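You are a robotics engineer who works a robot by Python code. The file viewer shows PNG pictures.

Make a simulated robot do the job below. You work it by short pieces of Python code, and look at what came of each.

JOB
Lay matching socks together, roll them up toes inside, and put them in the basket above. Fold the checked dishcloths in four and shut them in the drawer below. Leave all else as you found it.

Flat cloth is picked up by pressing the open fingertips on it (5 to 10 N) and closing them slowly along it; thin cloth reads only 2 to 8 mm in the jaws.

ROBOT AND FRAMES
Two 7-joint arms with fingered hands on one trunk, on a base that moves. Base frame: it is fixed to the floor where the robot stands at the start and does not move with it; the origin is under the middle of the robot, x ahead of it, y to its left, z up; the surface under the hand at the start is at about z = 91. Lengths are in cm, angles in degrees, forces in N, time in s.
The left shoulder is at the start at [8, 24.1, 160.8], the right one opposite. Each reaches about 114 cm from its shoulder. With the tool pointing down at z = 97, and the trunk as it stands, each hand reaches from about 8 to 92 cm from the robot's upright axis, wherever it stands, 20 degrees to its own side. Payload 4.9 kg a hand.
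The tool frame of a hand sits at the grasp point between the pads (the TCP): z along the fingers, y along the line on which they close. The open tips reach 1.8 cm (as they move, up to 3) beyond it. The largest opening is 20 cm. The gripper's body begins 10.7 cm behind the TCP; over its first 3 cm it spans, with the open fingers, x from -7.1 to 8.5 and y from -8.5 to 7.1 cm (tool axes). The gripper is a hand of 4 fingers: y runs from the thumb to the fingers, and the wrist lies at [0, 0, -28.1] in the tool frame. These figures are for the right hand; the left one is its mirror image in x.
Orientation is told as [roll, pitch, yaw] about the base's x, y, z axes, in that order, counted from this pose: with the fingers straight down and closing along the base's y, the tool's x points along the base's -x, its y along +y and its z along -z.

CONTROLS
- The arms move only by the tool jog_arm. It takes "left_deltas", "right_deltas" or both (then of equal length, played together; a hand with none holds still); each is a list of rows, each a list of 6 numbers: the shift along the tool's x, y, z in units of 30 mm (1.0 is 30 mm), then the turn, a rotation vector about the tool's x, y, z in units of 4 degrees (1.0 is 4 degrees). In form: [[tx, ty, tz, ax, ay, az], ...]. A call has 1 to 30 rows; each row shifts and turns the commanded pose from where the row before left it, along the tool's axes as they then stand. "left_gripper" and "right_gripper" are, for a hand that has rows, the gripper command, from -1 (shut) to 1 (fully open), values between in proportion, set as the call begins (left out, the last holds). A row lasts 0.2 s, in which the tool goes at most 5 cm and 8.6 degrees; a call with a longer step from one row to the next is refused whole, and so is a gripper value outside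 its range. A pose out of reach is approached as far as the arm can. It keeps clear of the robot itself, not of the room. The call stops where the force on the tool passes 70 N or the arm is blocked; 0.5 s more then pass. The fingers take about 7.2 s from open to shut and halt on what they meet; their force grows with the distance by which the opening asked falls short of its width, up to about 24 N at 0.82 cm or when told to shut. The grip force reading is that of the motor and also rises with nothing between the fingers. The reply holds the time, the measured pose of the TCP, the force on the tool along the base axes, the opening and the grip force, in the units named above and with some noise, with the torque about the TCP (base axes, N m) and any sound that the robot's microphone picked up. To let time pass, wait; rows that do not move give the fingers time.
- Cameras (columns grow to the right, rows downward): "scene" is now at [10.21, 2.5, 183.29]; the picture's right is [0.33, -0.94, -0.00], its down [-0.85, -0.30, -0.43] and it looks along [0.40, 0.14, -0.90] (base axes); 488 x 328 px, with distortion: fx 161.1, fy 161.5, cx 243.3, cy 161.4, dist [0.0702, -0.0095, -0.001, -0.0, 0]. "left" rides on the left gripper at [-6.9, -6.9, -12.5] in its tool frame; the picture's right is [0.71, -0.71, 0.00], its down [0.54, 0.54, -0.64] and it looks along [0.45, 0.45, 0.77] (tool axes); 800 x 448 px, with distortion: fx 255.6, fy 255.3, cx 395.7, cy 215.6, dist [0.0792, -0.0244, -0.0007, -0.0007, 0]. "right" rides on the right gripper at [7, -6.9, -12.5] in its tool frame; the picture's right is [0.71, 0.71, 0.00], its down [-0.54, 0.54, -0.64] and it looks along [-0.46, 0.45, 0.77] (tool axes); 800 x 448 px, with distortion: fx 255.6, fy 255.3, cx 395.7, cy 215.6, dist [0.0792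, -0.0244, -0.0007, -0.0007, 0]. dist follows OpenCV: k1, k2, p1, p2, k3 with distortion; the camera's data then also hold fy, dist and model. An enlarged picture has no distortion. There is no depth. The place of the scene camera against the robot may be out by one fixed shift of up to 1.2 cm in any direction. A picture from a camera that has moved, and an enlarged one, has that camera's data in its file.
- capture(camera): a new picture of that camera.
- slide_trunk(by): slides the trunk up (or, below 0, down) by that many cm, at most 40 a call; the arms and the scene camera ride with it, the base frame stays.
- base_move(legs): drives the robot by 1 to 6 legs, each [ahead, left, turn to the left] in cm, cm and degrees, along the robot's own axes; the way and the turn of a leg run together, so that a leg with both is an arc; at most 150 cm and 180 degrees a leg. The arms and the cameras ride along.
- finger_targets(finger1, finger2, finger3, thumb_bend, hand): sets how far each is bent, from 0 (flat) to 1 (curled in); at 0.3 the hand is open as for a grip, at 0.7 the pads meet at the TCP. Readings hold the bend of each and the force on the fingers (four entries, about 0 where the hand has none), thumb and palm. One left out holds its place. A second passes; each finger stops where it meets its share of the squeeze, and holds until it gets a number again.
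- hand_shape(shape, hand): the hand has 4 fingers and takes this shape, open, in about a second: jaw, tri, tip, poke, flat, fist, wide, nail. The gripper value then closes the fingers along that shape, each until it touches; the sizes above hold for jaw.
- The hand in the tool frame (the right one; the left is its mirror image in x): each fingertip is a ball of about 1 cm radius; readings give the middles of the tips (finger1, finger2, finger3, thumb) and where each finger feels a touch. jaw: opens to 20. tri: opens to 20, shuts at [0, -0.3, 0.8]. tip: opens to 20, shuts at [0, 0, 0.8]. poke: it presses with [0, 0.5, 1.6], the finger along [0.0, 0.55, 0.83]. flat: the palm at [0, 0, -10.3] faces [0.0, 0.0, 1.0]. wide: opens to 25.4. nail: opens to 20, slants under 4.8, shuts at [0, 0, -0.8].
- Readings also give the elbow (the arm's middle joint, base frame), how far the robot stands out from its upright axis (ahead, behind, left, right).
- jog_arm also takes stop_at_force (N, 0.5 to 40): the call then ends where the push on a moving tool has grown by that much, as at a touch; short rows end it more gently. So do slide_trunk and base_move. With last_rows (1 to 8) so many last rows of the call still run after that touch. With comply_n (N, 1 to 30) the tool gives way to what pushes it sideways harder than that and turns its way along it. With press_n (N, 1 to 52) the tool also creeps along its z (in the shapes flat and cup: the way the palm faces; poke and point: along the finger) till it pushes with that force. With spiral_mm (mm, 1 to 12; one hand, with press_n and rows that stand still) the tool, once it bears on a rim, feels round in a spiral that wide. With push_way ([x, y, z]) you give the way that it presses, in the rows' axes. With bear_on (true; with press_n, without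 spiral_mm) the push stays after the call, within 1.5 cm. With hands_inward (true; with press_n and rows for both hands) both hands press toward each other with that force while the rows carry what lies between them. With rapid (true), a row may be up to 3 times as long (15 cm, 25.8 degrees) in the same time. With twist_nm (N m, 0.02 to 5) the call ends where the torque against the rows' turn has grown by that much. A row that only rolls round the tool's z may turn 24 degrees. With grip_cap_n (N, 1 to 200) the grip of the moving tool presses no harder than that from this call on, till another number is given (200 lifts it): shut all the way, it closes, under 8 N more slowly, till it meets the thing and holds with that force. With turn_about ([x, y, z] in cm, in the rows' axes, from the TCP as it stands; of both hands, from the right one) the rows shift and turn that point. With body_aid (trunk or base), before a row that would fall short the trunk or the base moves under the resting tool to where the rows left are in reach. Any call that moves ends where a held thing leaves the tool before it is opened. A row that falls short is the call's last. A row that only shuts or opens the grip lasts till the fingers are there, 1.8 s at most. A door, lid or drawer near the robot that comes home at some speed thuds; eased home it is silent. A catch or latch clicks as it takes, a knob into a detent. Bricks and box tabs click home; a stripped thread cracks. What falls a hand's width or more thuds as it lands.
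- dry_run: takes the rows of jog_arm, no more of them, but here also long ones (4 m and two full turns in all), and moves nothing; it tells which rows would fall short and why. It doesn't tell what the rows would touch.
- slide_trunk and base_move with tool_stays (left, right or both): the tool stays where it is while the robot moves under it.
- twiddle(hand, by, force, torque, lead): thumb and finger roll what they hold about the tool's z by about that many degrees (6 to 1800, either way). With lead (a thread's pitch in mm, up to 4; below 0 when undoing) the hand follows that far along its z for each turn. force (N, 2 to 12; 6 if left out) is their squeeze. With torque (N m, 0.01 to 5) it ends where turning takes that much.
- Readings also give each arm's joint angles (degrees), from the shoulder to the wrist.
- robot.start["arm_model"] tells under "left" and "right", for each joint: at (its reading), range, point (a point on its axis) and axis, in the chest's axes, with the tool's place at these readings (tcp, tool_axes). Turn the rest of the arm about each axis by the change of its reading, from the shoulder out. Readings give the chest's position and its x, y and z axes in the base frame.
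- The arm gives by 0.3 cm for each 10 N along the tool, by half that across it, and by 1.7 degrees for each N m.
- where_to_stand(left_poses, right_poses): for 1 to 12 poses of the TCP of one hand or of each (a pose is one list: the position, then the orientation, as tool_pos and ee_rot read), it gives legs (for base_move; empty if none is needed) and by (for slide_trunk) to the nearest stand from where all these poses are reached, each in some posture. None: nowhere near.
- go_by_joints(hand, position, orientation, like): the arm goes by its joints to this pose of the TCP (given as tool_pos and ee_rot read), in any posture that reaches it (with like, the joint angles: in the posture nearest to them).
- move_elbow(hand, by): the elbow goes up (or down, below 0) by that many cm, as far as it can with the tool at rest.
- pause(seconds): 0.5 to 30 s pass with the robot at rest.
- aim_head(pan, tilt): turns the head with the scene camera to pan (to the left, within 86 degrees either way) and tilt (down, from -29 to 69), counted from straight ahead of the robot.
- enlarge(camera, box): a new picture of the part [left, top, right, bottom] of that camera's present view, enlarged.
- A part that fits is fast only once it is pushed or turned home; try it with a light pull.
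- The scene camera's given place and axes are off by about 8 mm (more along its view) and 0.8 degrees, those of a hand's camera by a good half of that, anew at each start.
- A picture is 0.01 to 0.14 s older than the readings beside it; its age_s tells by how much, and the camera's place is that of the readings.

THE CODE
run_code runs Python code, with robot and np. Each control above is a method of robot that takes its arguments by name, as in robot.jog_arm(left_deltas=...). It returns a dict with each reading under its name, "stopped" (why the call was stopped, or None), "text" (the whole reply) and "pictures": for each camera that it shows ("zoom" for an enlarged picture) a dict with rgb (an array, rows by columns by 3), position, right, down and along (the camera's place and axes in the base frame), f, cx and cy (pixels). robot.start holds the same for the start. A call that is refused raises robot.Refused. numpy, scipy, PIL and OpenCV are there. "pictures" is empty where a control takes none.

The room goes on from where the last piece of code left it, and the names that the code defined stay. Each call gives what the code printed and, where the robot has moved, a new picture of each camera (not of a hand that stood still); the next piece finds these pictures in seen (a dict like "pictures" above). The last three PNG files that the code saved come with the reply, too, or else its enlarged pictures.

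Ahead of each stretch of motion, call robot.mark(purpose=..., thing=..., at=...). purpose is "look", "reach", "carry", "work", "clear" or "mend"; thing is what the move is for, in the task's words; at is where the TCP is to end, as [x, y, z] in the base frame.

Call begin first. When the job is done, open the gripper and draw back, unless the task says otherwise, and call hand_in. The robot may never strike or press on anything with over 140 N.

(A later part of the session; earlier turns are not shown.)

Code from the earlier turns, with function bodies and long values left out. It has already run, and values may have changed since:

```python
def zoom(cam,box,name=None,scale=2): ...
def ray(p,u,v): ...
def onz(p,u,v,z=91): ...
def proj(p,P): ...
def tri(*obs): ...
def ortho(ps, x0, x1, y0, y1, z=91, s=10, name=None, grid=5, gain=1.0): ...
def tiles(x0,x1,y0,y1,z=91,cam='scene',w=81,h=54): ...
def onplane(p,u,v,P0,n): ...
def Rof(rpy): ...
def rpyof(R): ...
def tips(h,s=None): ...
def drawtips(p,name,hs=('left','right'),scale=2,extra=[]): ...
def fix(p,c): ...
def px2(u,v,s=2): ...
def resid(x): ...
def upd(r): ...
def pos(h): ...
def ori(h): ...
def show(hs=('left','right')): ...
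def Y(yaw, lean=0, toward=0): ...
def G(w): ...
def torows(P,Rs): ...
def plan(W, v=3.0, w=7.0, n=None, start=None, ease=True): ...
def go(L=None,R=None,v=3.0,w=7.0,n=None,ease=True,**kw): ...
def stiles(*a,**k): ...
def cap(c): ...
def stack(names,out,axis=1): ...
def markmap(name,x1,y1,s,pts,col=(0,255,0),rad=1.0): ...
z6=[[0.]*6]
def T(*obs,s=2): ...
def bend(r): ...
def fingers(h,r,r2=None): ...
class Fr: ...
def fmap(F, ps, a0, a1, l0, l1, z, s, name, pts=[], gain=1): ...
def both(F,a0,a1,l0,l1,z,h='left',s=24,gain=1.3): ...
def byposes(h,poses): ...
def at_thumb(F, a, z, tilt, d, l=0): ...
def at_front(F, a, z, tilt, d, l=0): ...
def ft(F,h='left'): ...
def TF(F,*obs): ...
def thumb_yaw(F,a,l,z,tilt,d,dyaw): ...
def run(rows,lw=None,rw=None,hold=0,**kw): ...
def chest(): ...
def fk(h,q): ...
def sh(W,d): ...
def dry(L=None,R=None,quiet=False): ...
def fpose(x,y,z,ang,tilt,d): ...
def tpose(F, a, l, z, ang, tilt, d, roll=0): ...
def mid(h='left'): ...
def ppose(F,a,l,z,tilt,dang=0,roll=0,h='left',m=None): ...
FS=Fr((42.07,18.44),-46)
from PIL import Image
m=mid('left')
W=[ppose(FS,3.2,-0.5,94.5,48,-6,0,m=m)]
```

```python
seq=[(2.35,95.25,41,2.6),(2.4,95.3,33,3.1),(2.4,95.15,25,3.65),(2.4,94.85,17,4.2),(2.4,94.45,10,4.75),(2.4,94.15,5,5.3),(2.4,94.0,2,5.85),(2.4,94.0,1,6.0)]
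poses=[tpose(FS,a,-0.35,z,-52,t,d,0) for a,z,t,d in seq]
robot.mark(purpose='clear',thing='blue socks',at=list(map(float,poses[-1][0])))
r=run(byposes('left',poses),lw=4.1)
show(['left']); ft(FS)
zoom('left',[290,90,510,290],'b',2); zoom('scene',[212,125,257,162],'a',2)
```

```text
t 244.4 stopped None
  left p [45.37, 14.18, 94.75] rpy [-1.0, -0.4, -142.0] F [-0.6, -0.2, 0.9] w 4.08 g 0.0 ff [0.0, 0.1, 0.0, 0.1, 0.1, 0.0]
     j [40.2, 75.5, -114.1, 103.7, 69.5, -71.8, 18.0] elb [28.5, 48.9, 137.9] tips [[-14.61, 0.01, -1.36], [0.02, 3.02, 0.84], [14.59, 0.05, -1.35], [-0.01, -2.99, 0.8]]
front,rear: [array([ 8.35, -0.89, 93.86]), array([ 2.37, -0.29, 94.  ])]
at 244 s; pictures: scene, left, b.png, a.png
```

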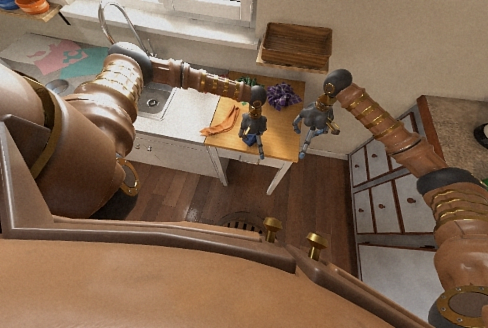

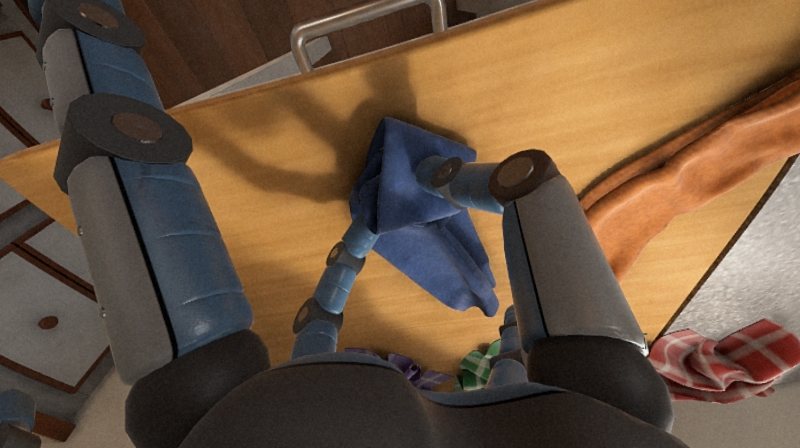

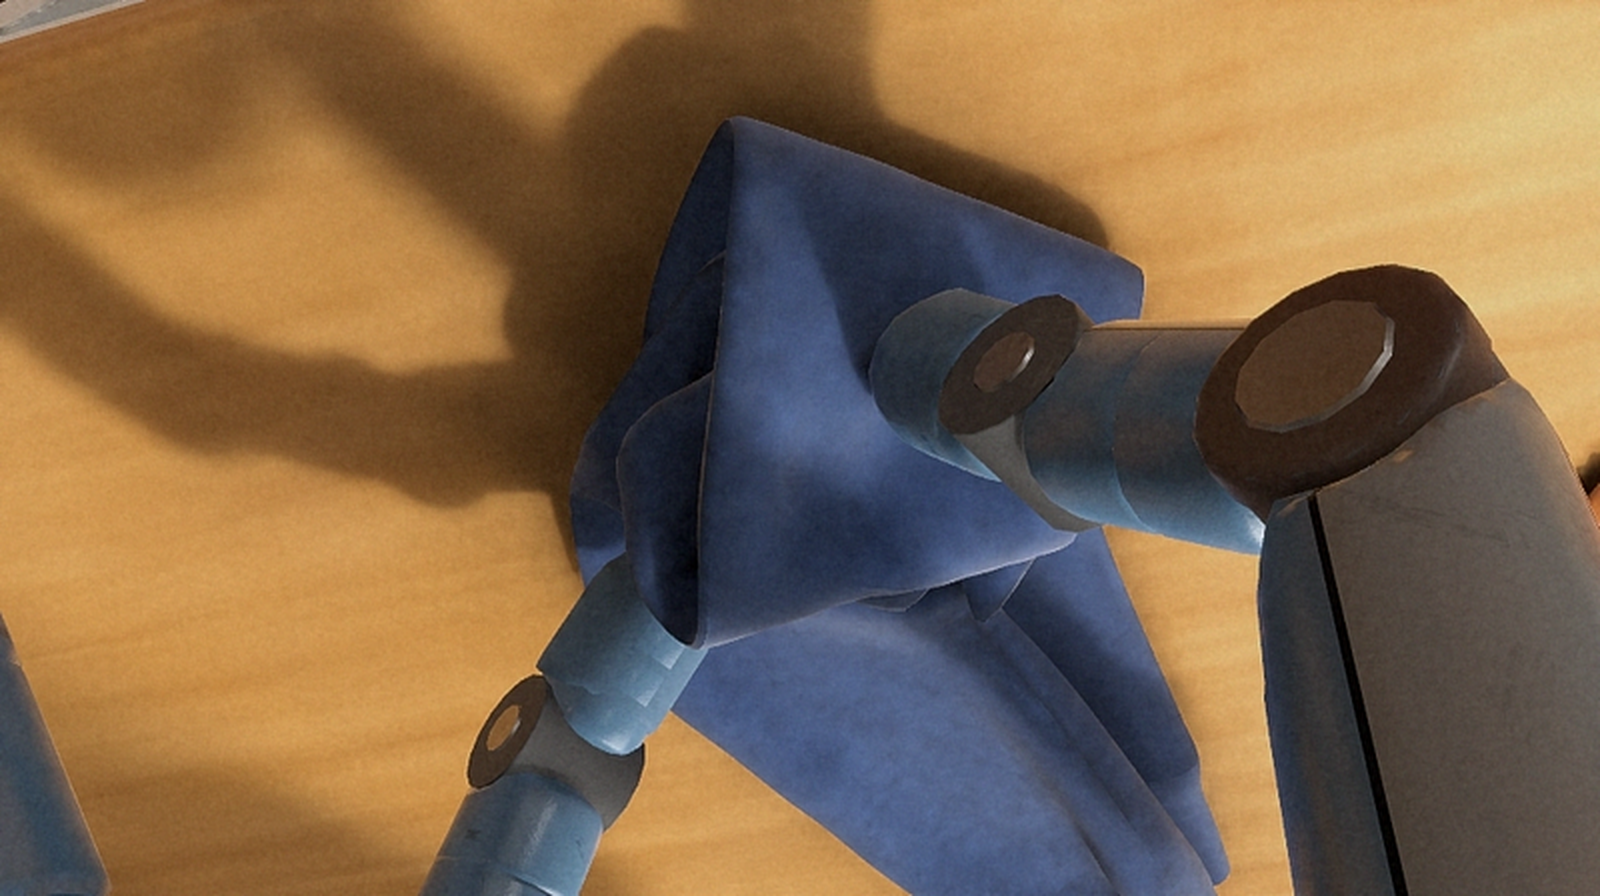

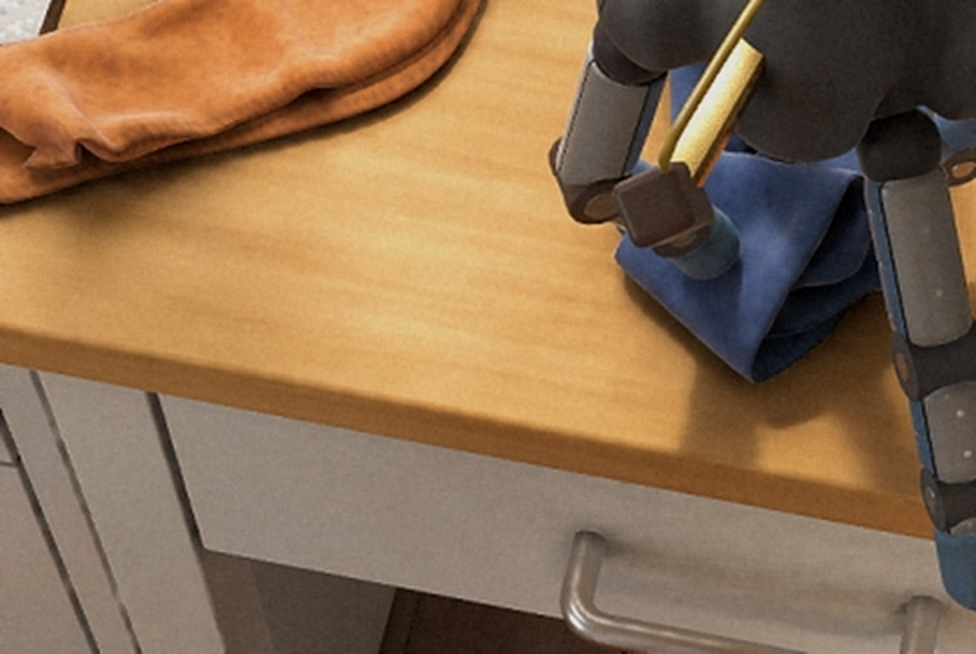

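```python
seq=[(93.5,-3,6.3),(93.2,-5,6.85),(93.15,-5,7.4),(93.15,-5,7.95),(93.15,-5,8.5),(93.15,-5,9.0),(93.15,-5,9.2)]
poses=[tpose(FS,2.4,-0.3,z,-52,t,d,0) for z,t,d in seq]
robot.mark(purpose='clear',thing='blue socks',at=list(map(float,poses[-1][0])))
r=run(byposes('left',poses),lw=7.3)
show(['left']); ft(FS)
zoom('left',[290,90,510,290],'b',2); both(FS,-6,22,-8,18,92.5)
```

```text
t 246.2 stopped None
  left p [46.38, 12.87, 94.38] rpy [5.0, 0.0, -142.0] F [-0.7, -0.9, 1.0] w 7.3 g 0.1 ff [0.0, 0.0, 0.0, 0.0, 0.0, 0.0]
     j [42.3, 73.8, -113.9, 105.1, 65.2, -67.5, 18.4] elb [27.3, 49.9, 136.7] tips [[-14.61, 0.01, -1.36], [0.05, 4.55, 0.81], [14.59, 0.05, -1.35], [-0.02, -4.57, 0.78]]
front,rear: [array([11.58, -1.2 , 93.97]), array([ 2.54, -0.32, 93.2 ])]
at 246 s; pictures: scene, left, b.png, o.png
```

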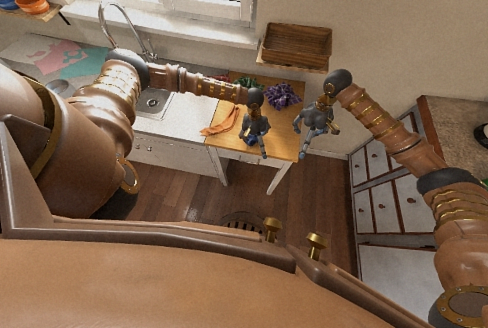

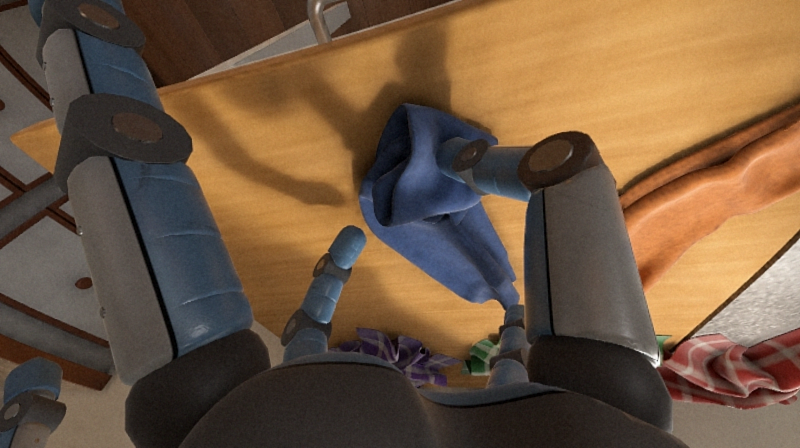

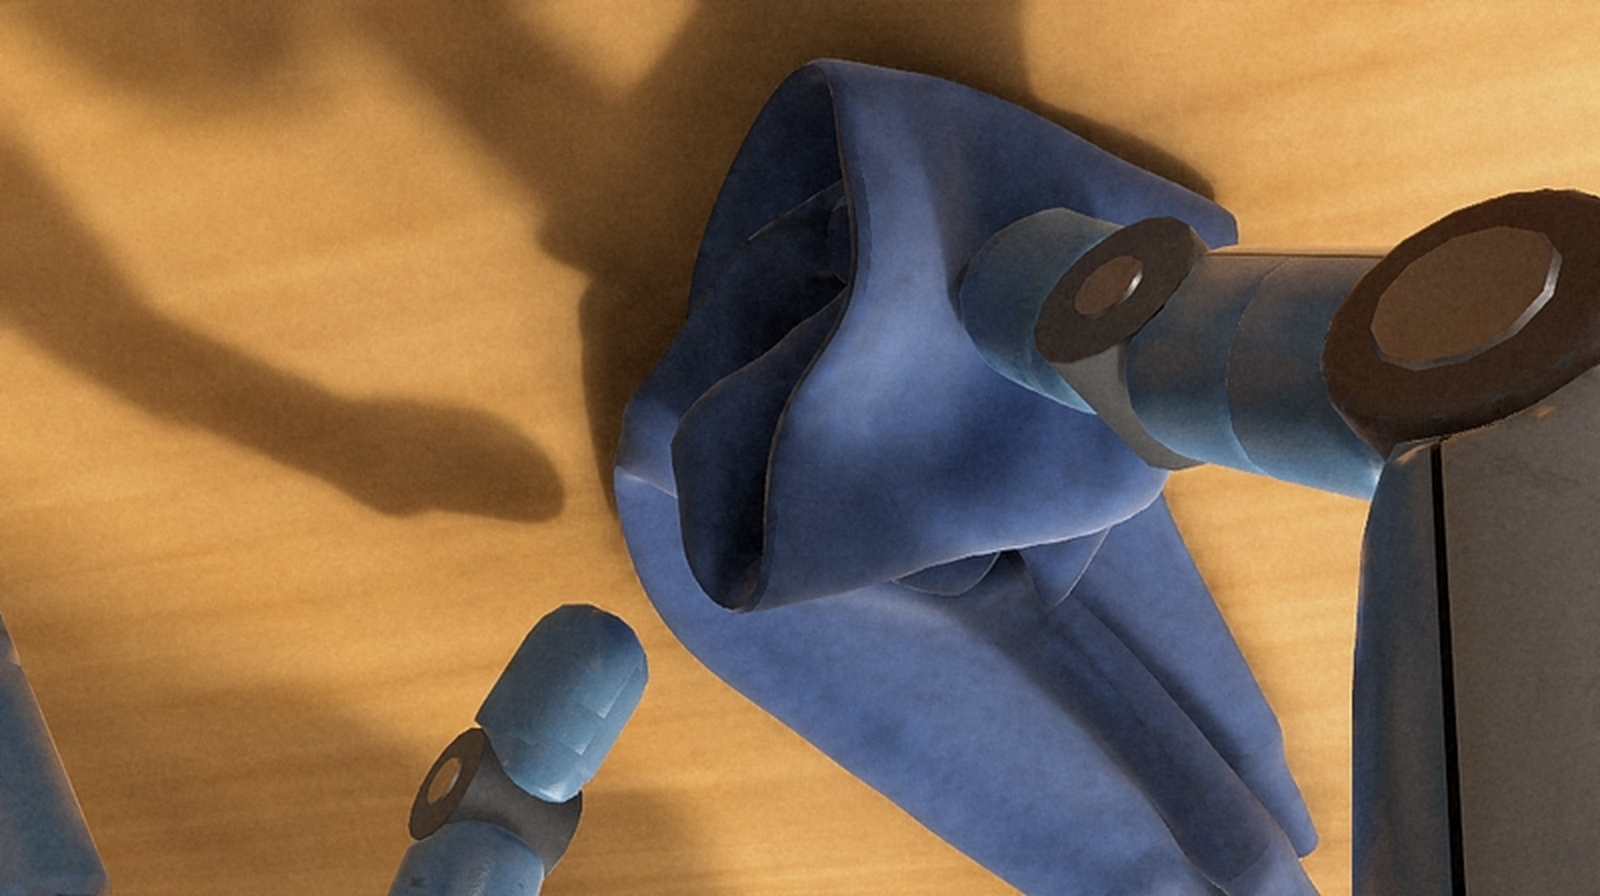

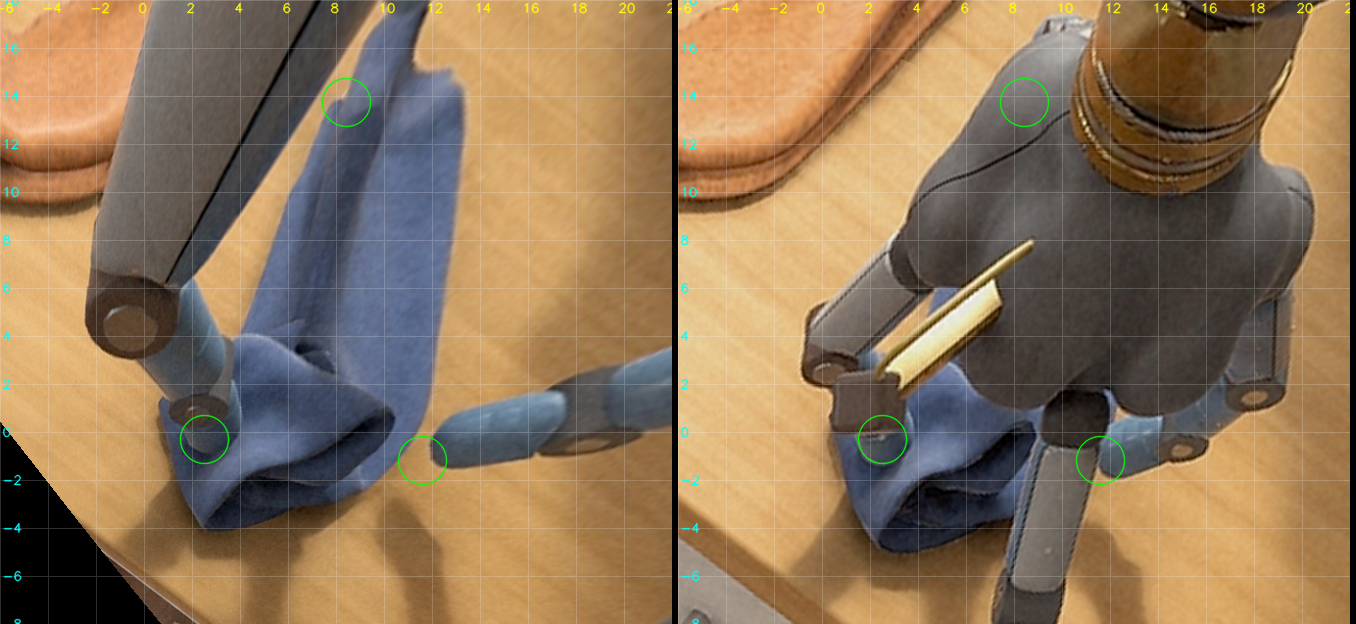

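```python
FO=Fr((39.7,43.0),-53)
both(FO,-6,32,-10,20,91.8,s=20)
zoom('scene',[196,100,246,142],'a',2)
```

```text
at 246 s; pictures: o.png, a.png
```

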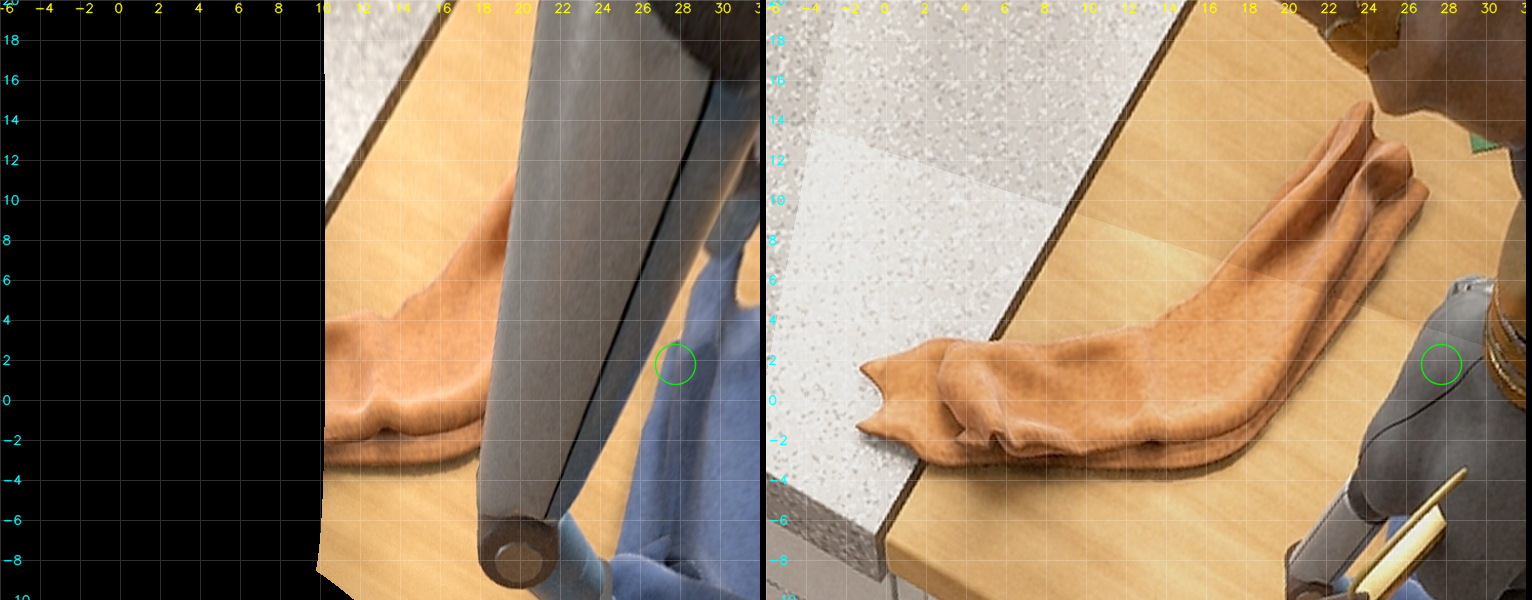

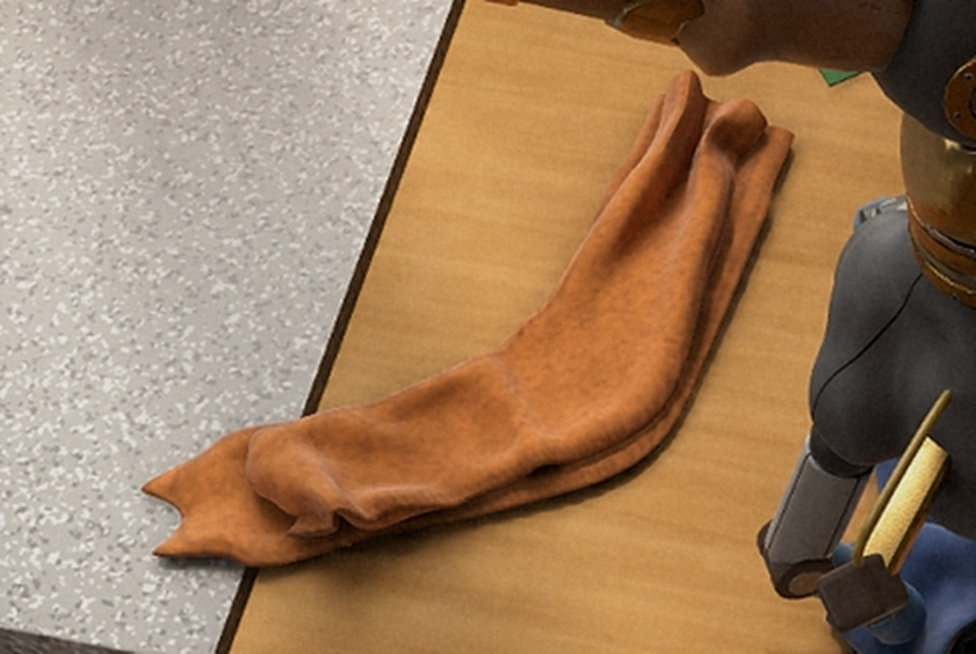

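```python
p0=pos('left')
W=[(p0+[0,0.5,3.5],None),(FO.tip(6.5,98.5,-2,-2)[0],FO.R(-2)),FO.tip(4.4,95.3,-2,0.1)]
if dry(L=W):
    robot.mark(purpose='reach',thing='orange socks',at=list(map(float,W[-1][0])))
    r=go(L=W,v=2.5,w=6,lw=5.4)
    show(['left']); ft(FO)
    zoom('left',[290,60,510,290],'b',2); zoom('scene',[222,108,267,150],'a',2); both(FO,-6,16,-10,10,92)
```

```text
every row is in reach
t 250.5 stopped None
  left p [42.38, 39.52, 96.12] rpy [2.2, 0.1, -142.7] F [-0.6, -0.4, 1.7] w 5.34 g 0.1 ff [0.0, 0.1, 0.0, 0.0, 0.0, 0.1]
     j [68.6, 82.9, -119.8, 108.6, 72.3, -62.4, -6.8] elb [12.8, 63.9, 143.3] tips [[-14.61, 0.01, -1.36], [0.01, 3.69, 0.85], [14.58, 0.03, -1.12], [-0.04, -3.59, 0.82]]
front,rear: [array([ 8.11,  0.08, 95.41]), array([ 0.84, -0.01, 95.16])]
at 251 s; pictures: scene, left, b.png, a.png, o.png
```

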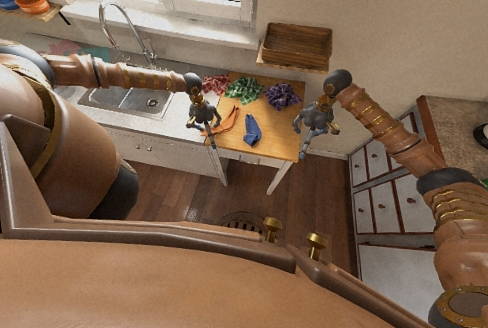

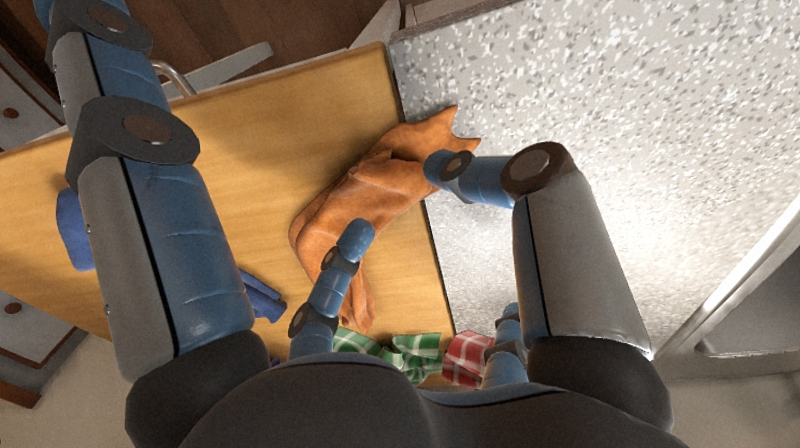

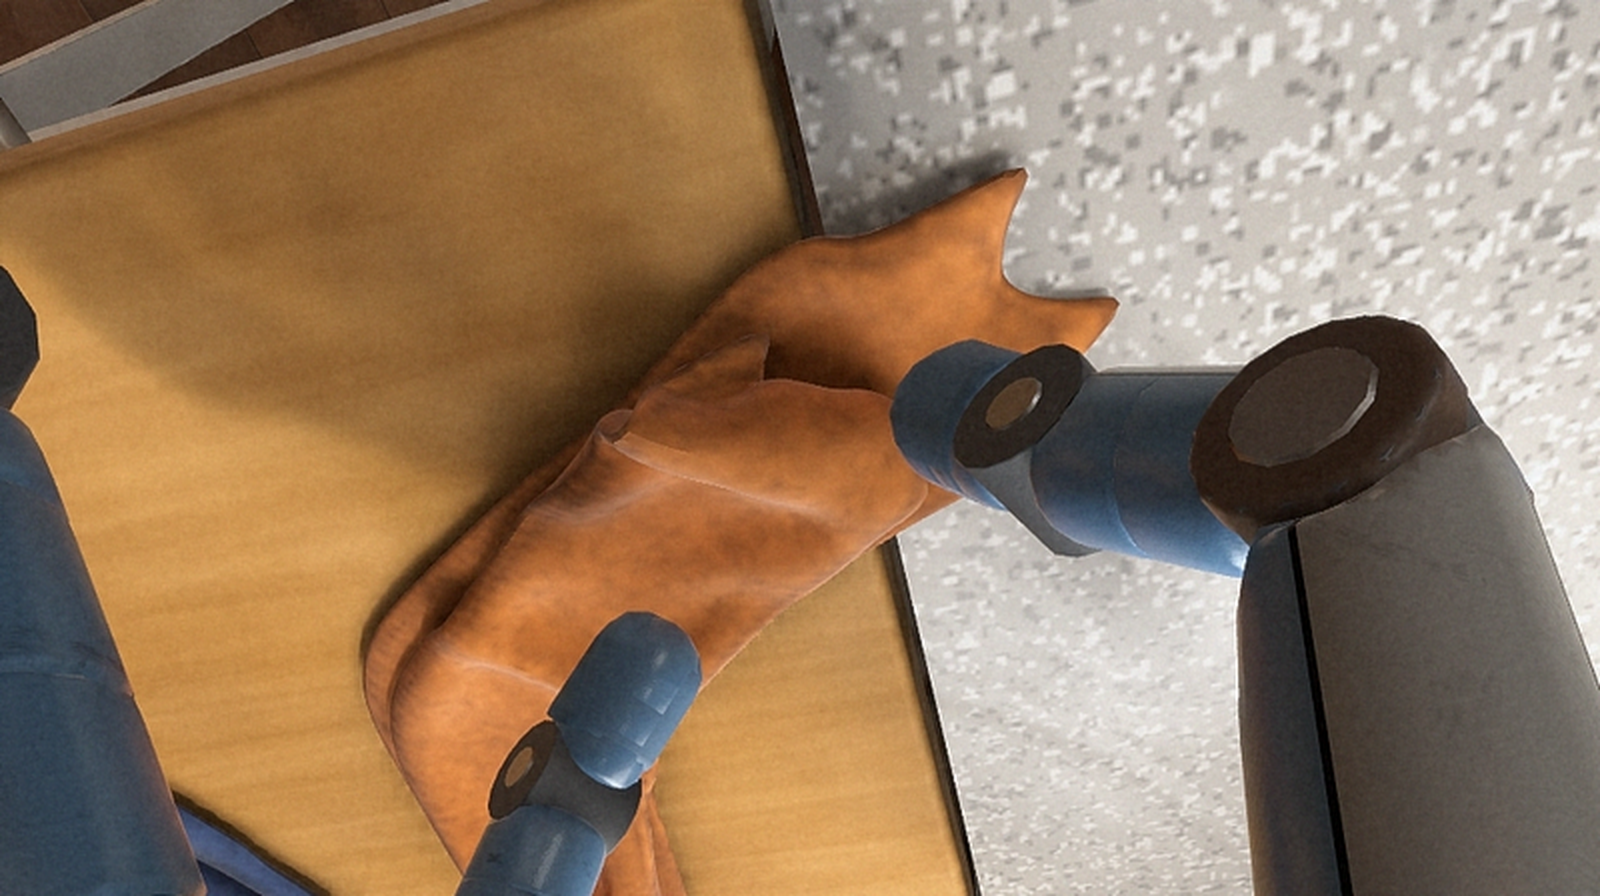

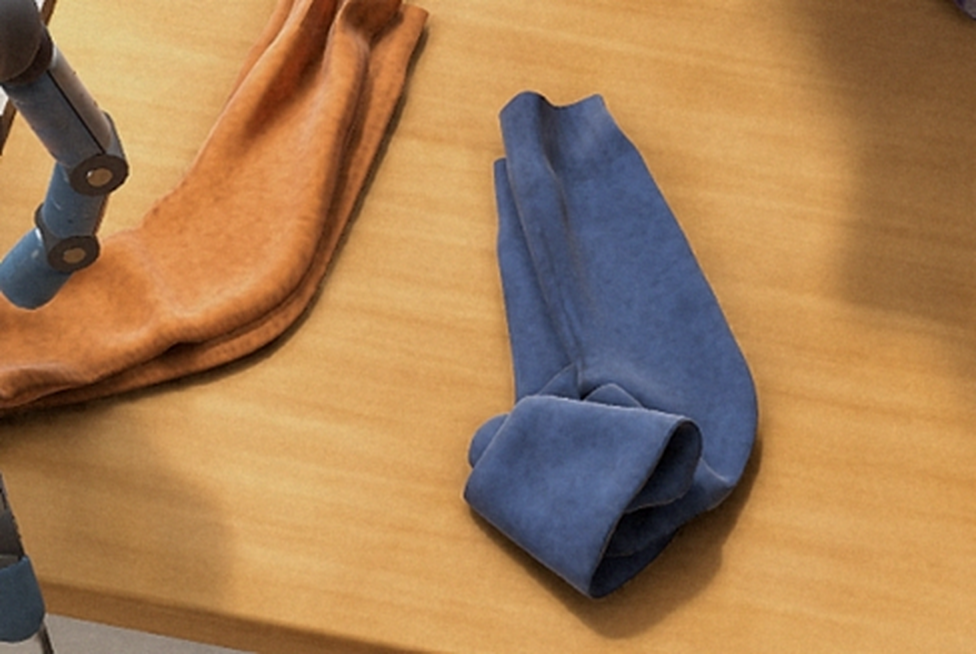

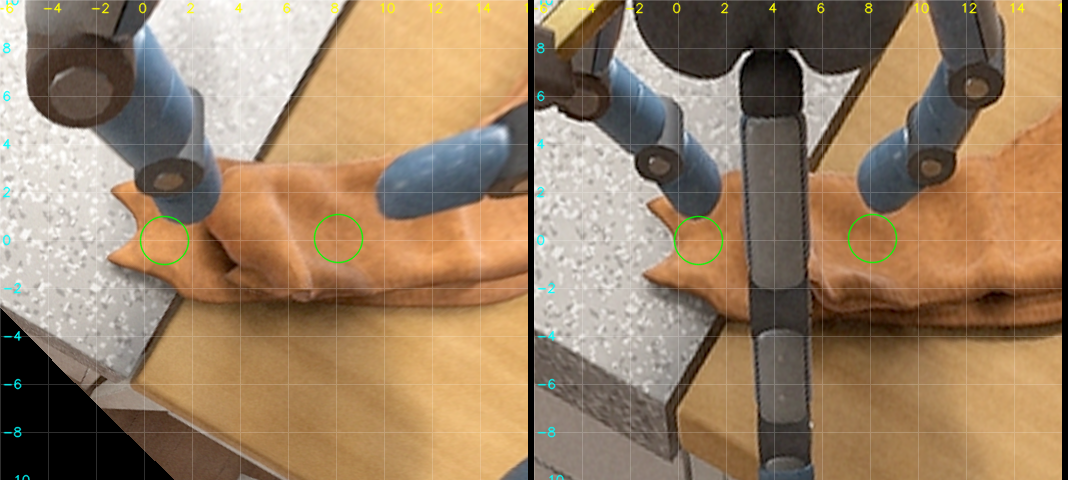

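```python
W=[FO.tip(4.4,92.75,-2,0.3)]
robot.mark(purpose='reach',thing='orange socks',at=list(map(float,W[-1][0])))
r=go(L=W,v=0.9,w=6)
r=run({'left':[z6]*5},press_n=10); show(['left']); ft(FO)
r=run({'left':[z6]*8},lw=0,press_n=10,grip_cap_n=14); show(['left']); ft(FO)
zoom('left',[290,90,510,290],'b',2); zoom('scene',[190,108,235,145],'a',2)
```

```text
Traceback (most recent call last):
  File "code90", line 5, in <module>
    r=run({'left':[z6]*5},press_n=10); show(['left']); ft(FO)
  File "code59", line 10, in run
    r=robot.jog_arm(**a,**kw); upd(r)
Refused: a row must be a list of 6 entries
at 252 s; pictures: scene, left
```

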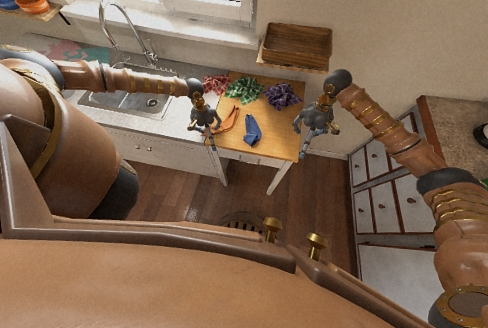

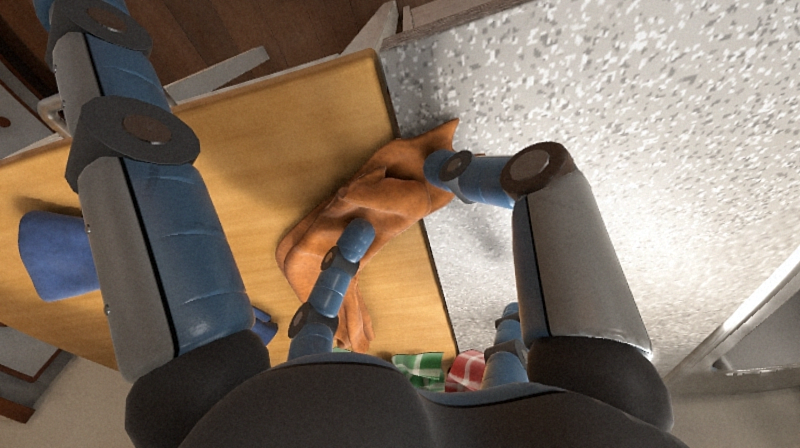

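```python
print(z6)
def still(n): return [[0.]*6 for _ in range(n)]
r=run({'left':still(6)},press_n=10); show(['left']); ft(FO)
r=run({'left':still(8)},lw=0,press_n=10,grip_cap_n=14); show(['left']); ft(FO)
zoom('left',[290,90,510,290],'b',2); zoom('scene',[190,108,235,145],'a',2)
```

```text
[[0.0, 0.0, 0.0, 0.0, 0.0, 0.0]]
t 253.9 stopped None
  left p [42.51, 39.74, 93.18] rpy [1.5, 0.1, -143.3] F [0.3, -0.2, 10.6] w 5.42 g 0.1 ff [0.0, 0.1, 0.1, 0.1, 0.1, 0.1]
     j [67.3, 81.0, -121.7, 105.5, 70.8, -61.1, -7.8] elb [13.5, 63.2, 141.6] tips [[-14.61, 0.01, -1.36], [0.01, 3.69, 0.85], [14.58, 0.03, -1.12], [-0.04, -3.59, 0.82]]
front,rear: [array([ 8.01,  0.27, 92.43]), array([ 0.73,  0.26, 92.27])]
t 258.1 stopped None
  left p [42.64, 39.64, 93.04] rpy [1.9, 0.1, -143.3] F [0.7, -1.3, 8.7] w 0.72 g 14.5 ff [0.0, 0.0, 0.0, 0.1, 0.0, 0.1]
     j [67.4, 80.7, -121.7, 105.4, 70.7, -60.8, -7.9] elb [13.4, 63.2, 141.4] tips [[-11.49, 0.03, 0.61], [-0.13, 1.24, 0.62], [11.92, 0.06, 0.5], [0.02, -0.89, 0.75]]
front,rear: [array([ 5.71,  0.19, 92.46]), array([ 3.59,  0.35, 92.26])]
at 259 s; pictures: scene, left, b.png, a.png
```

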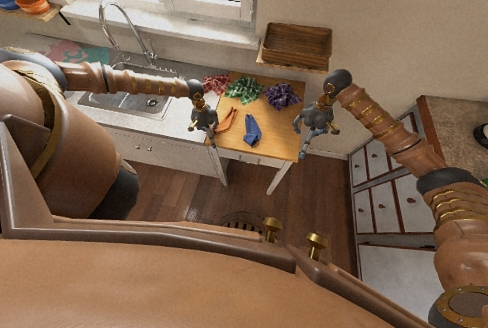

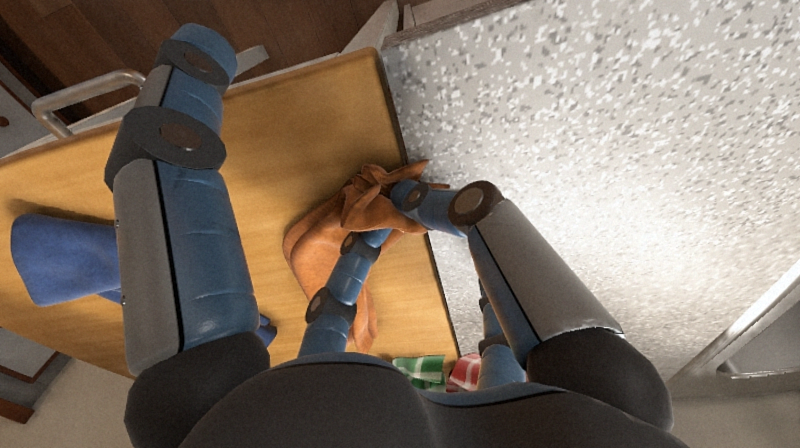

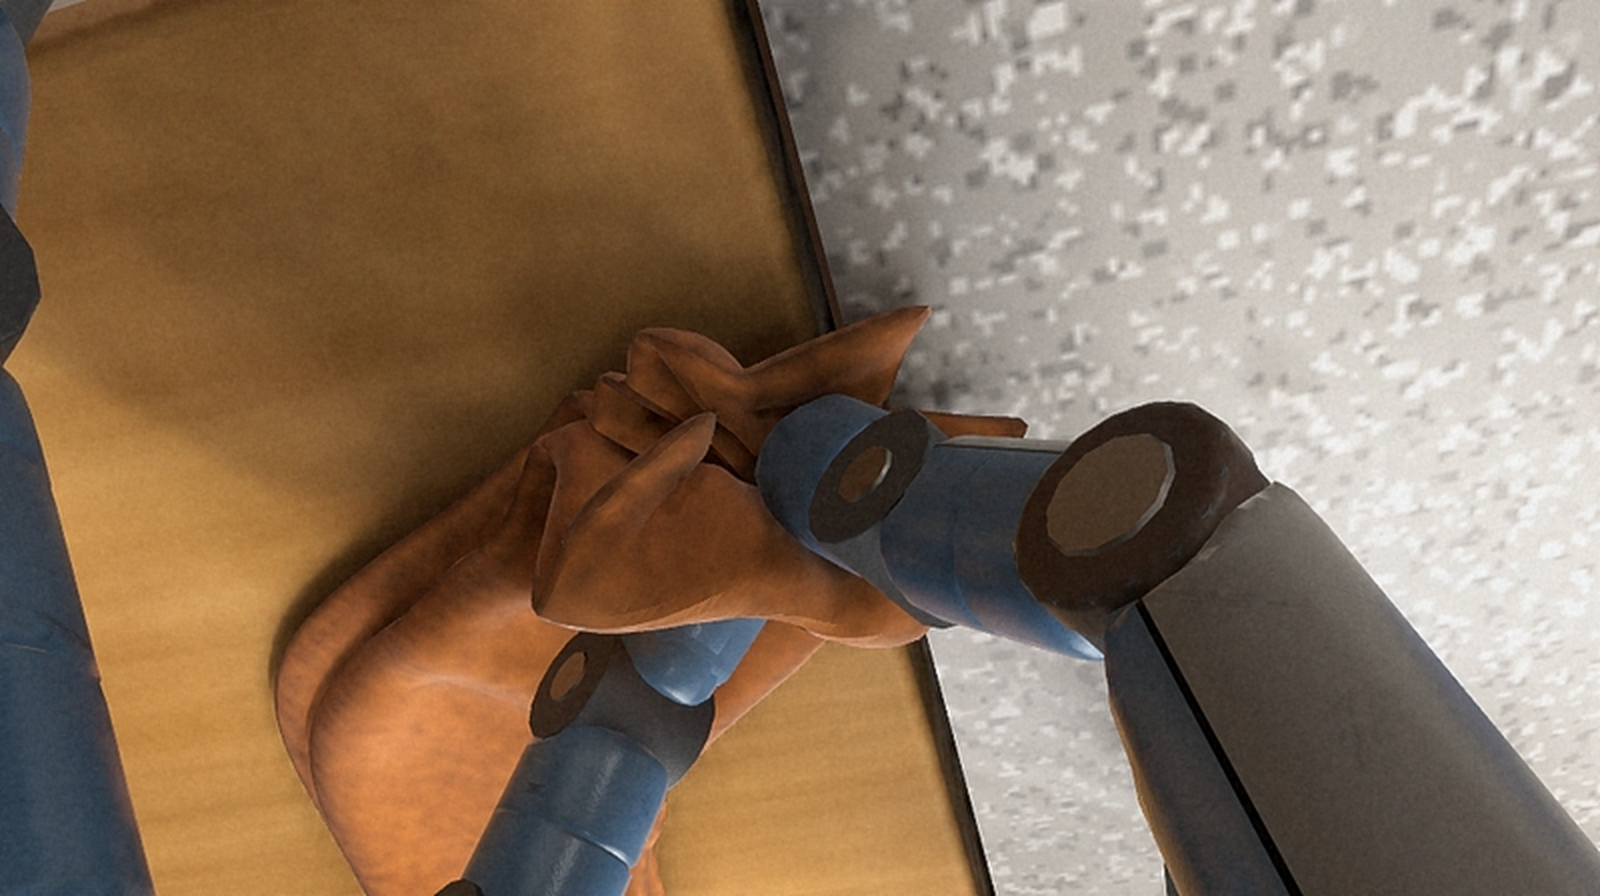

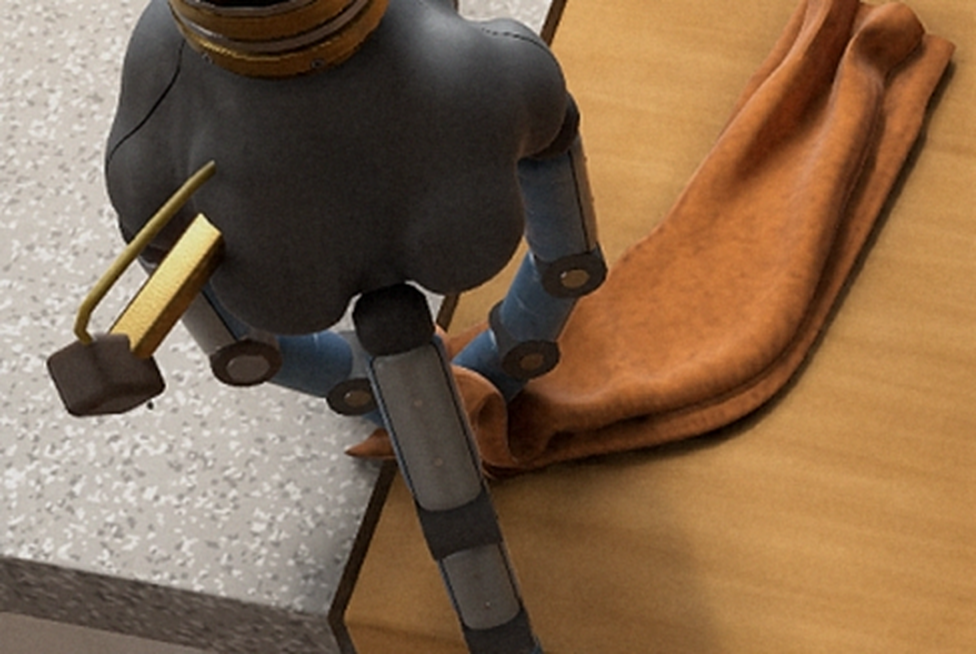

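```python
R1=Fr((0,0),-60).R(0)
W=[((43.2,39.0,97),FO.R(0)),((46.5,37,106),FO.R(0)),((50,38,115),R1)]
if dry(L=W):
    robot.mark(purpose='carry',thing='orange socks',at=list(map(float,W[-1][0])))
    r=go(L=W,v=1.6,w=6)
    show(['left'])
    zoom('left',[270,90,530,330],'b',2); zoom('scene',[175,85,255,145],'a',2)
```

```text
every row is in reach
t 263.4 stopped None
  left p [49.88, 38.08, 114.62] rpy [-0.2, -0.2, -149.5] F [-0.1, -0.9, 2.3] w 0.7 g 13.9 ff [0.0, 0.0, 0.0, 0.0, 0.0, 0.0]
     j [62.8, 95.3, -104.4, 106.4, 91.0, -74.8, -16.6] elb [17.3, 61.9, 153.8] tips [[-11.49, 0.03, 0.61], [0.0, 1.22, 0.63], [11.54, -0.04, 0.65], [0.02, -0.89, 0.75]]
at 264 s; pictures: scene, left, b.png, a.png
```

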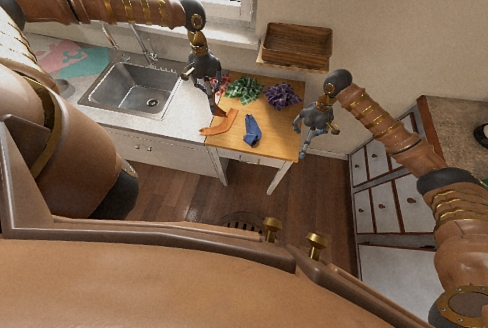

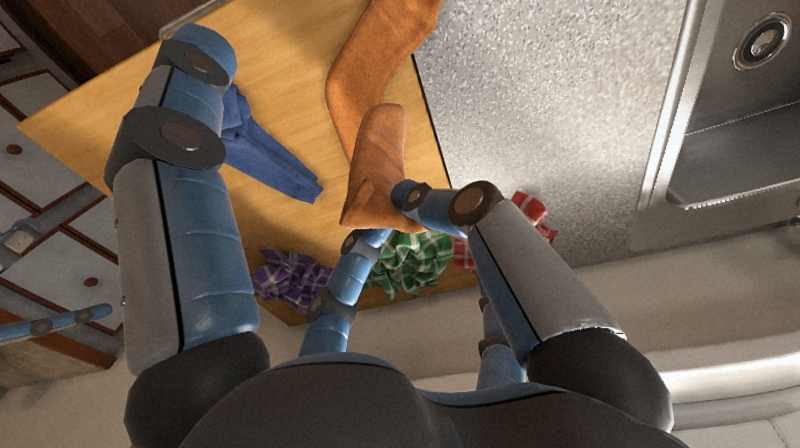

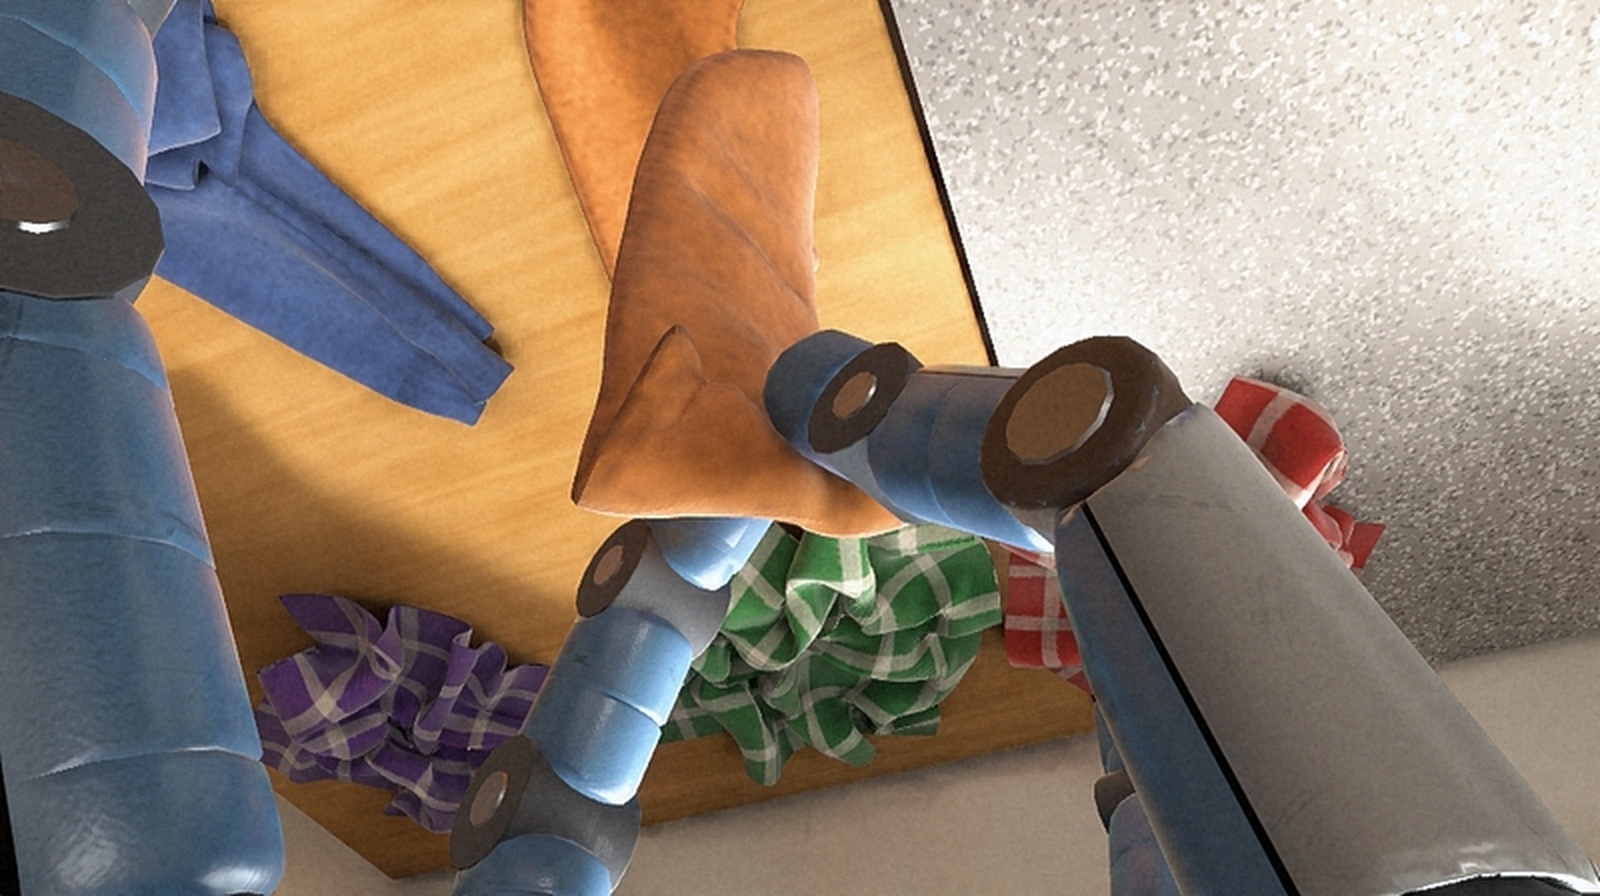

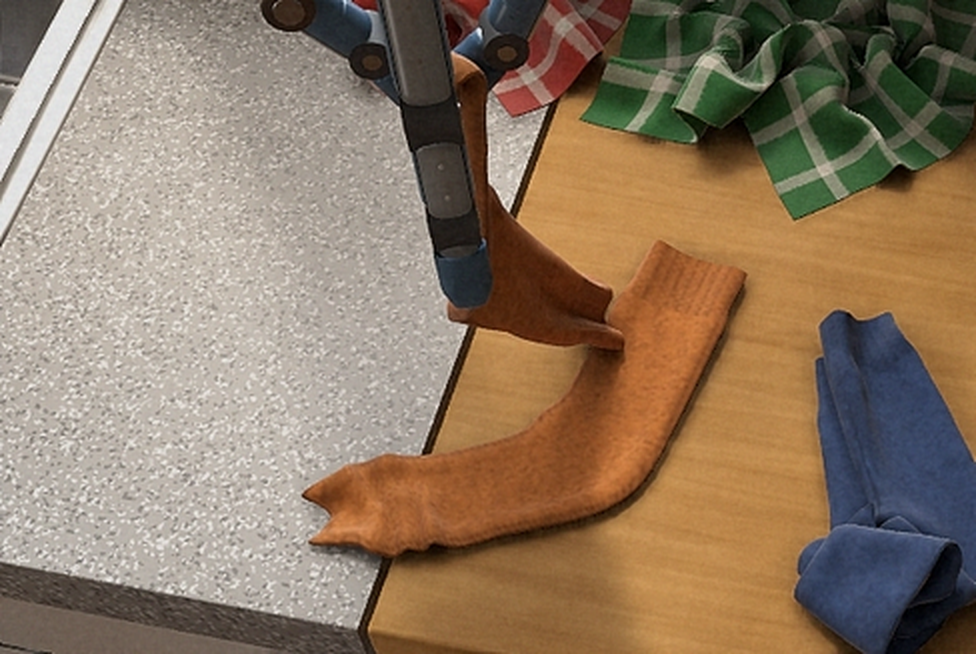

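```python
pr=cap('right'); Image.fromarray(pr['rgb']).resize((1600,896),Image.LANCZOS).save('r.png')
print(proj(pr,np.array([55,35,100.])), proj(pr,np.array([50,38,114.])), proj(pr,np.array([60,32,92.])))
both(FO,-6,32,-10,20,91.6,s=20)
```

```text
[585.18 373.74] [704.69 501.55] [524.95 326.9 ]
at 269 s; pictures: r.png, o.png
```

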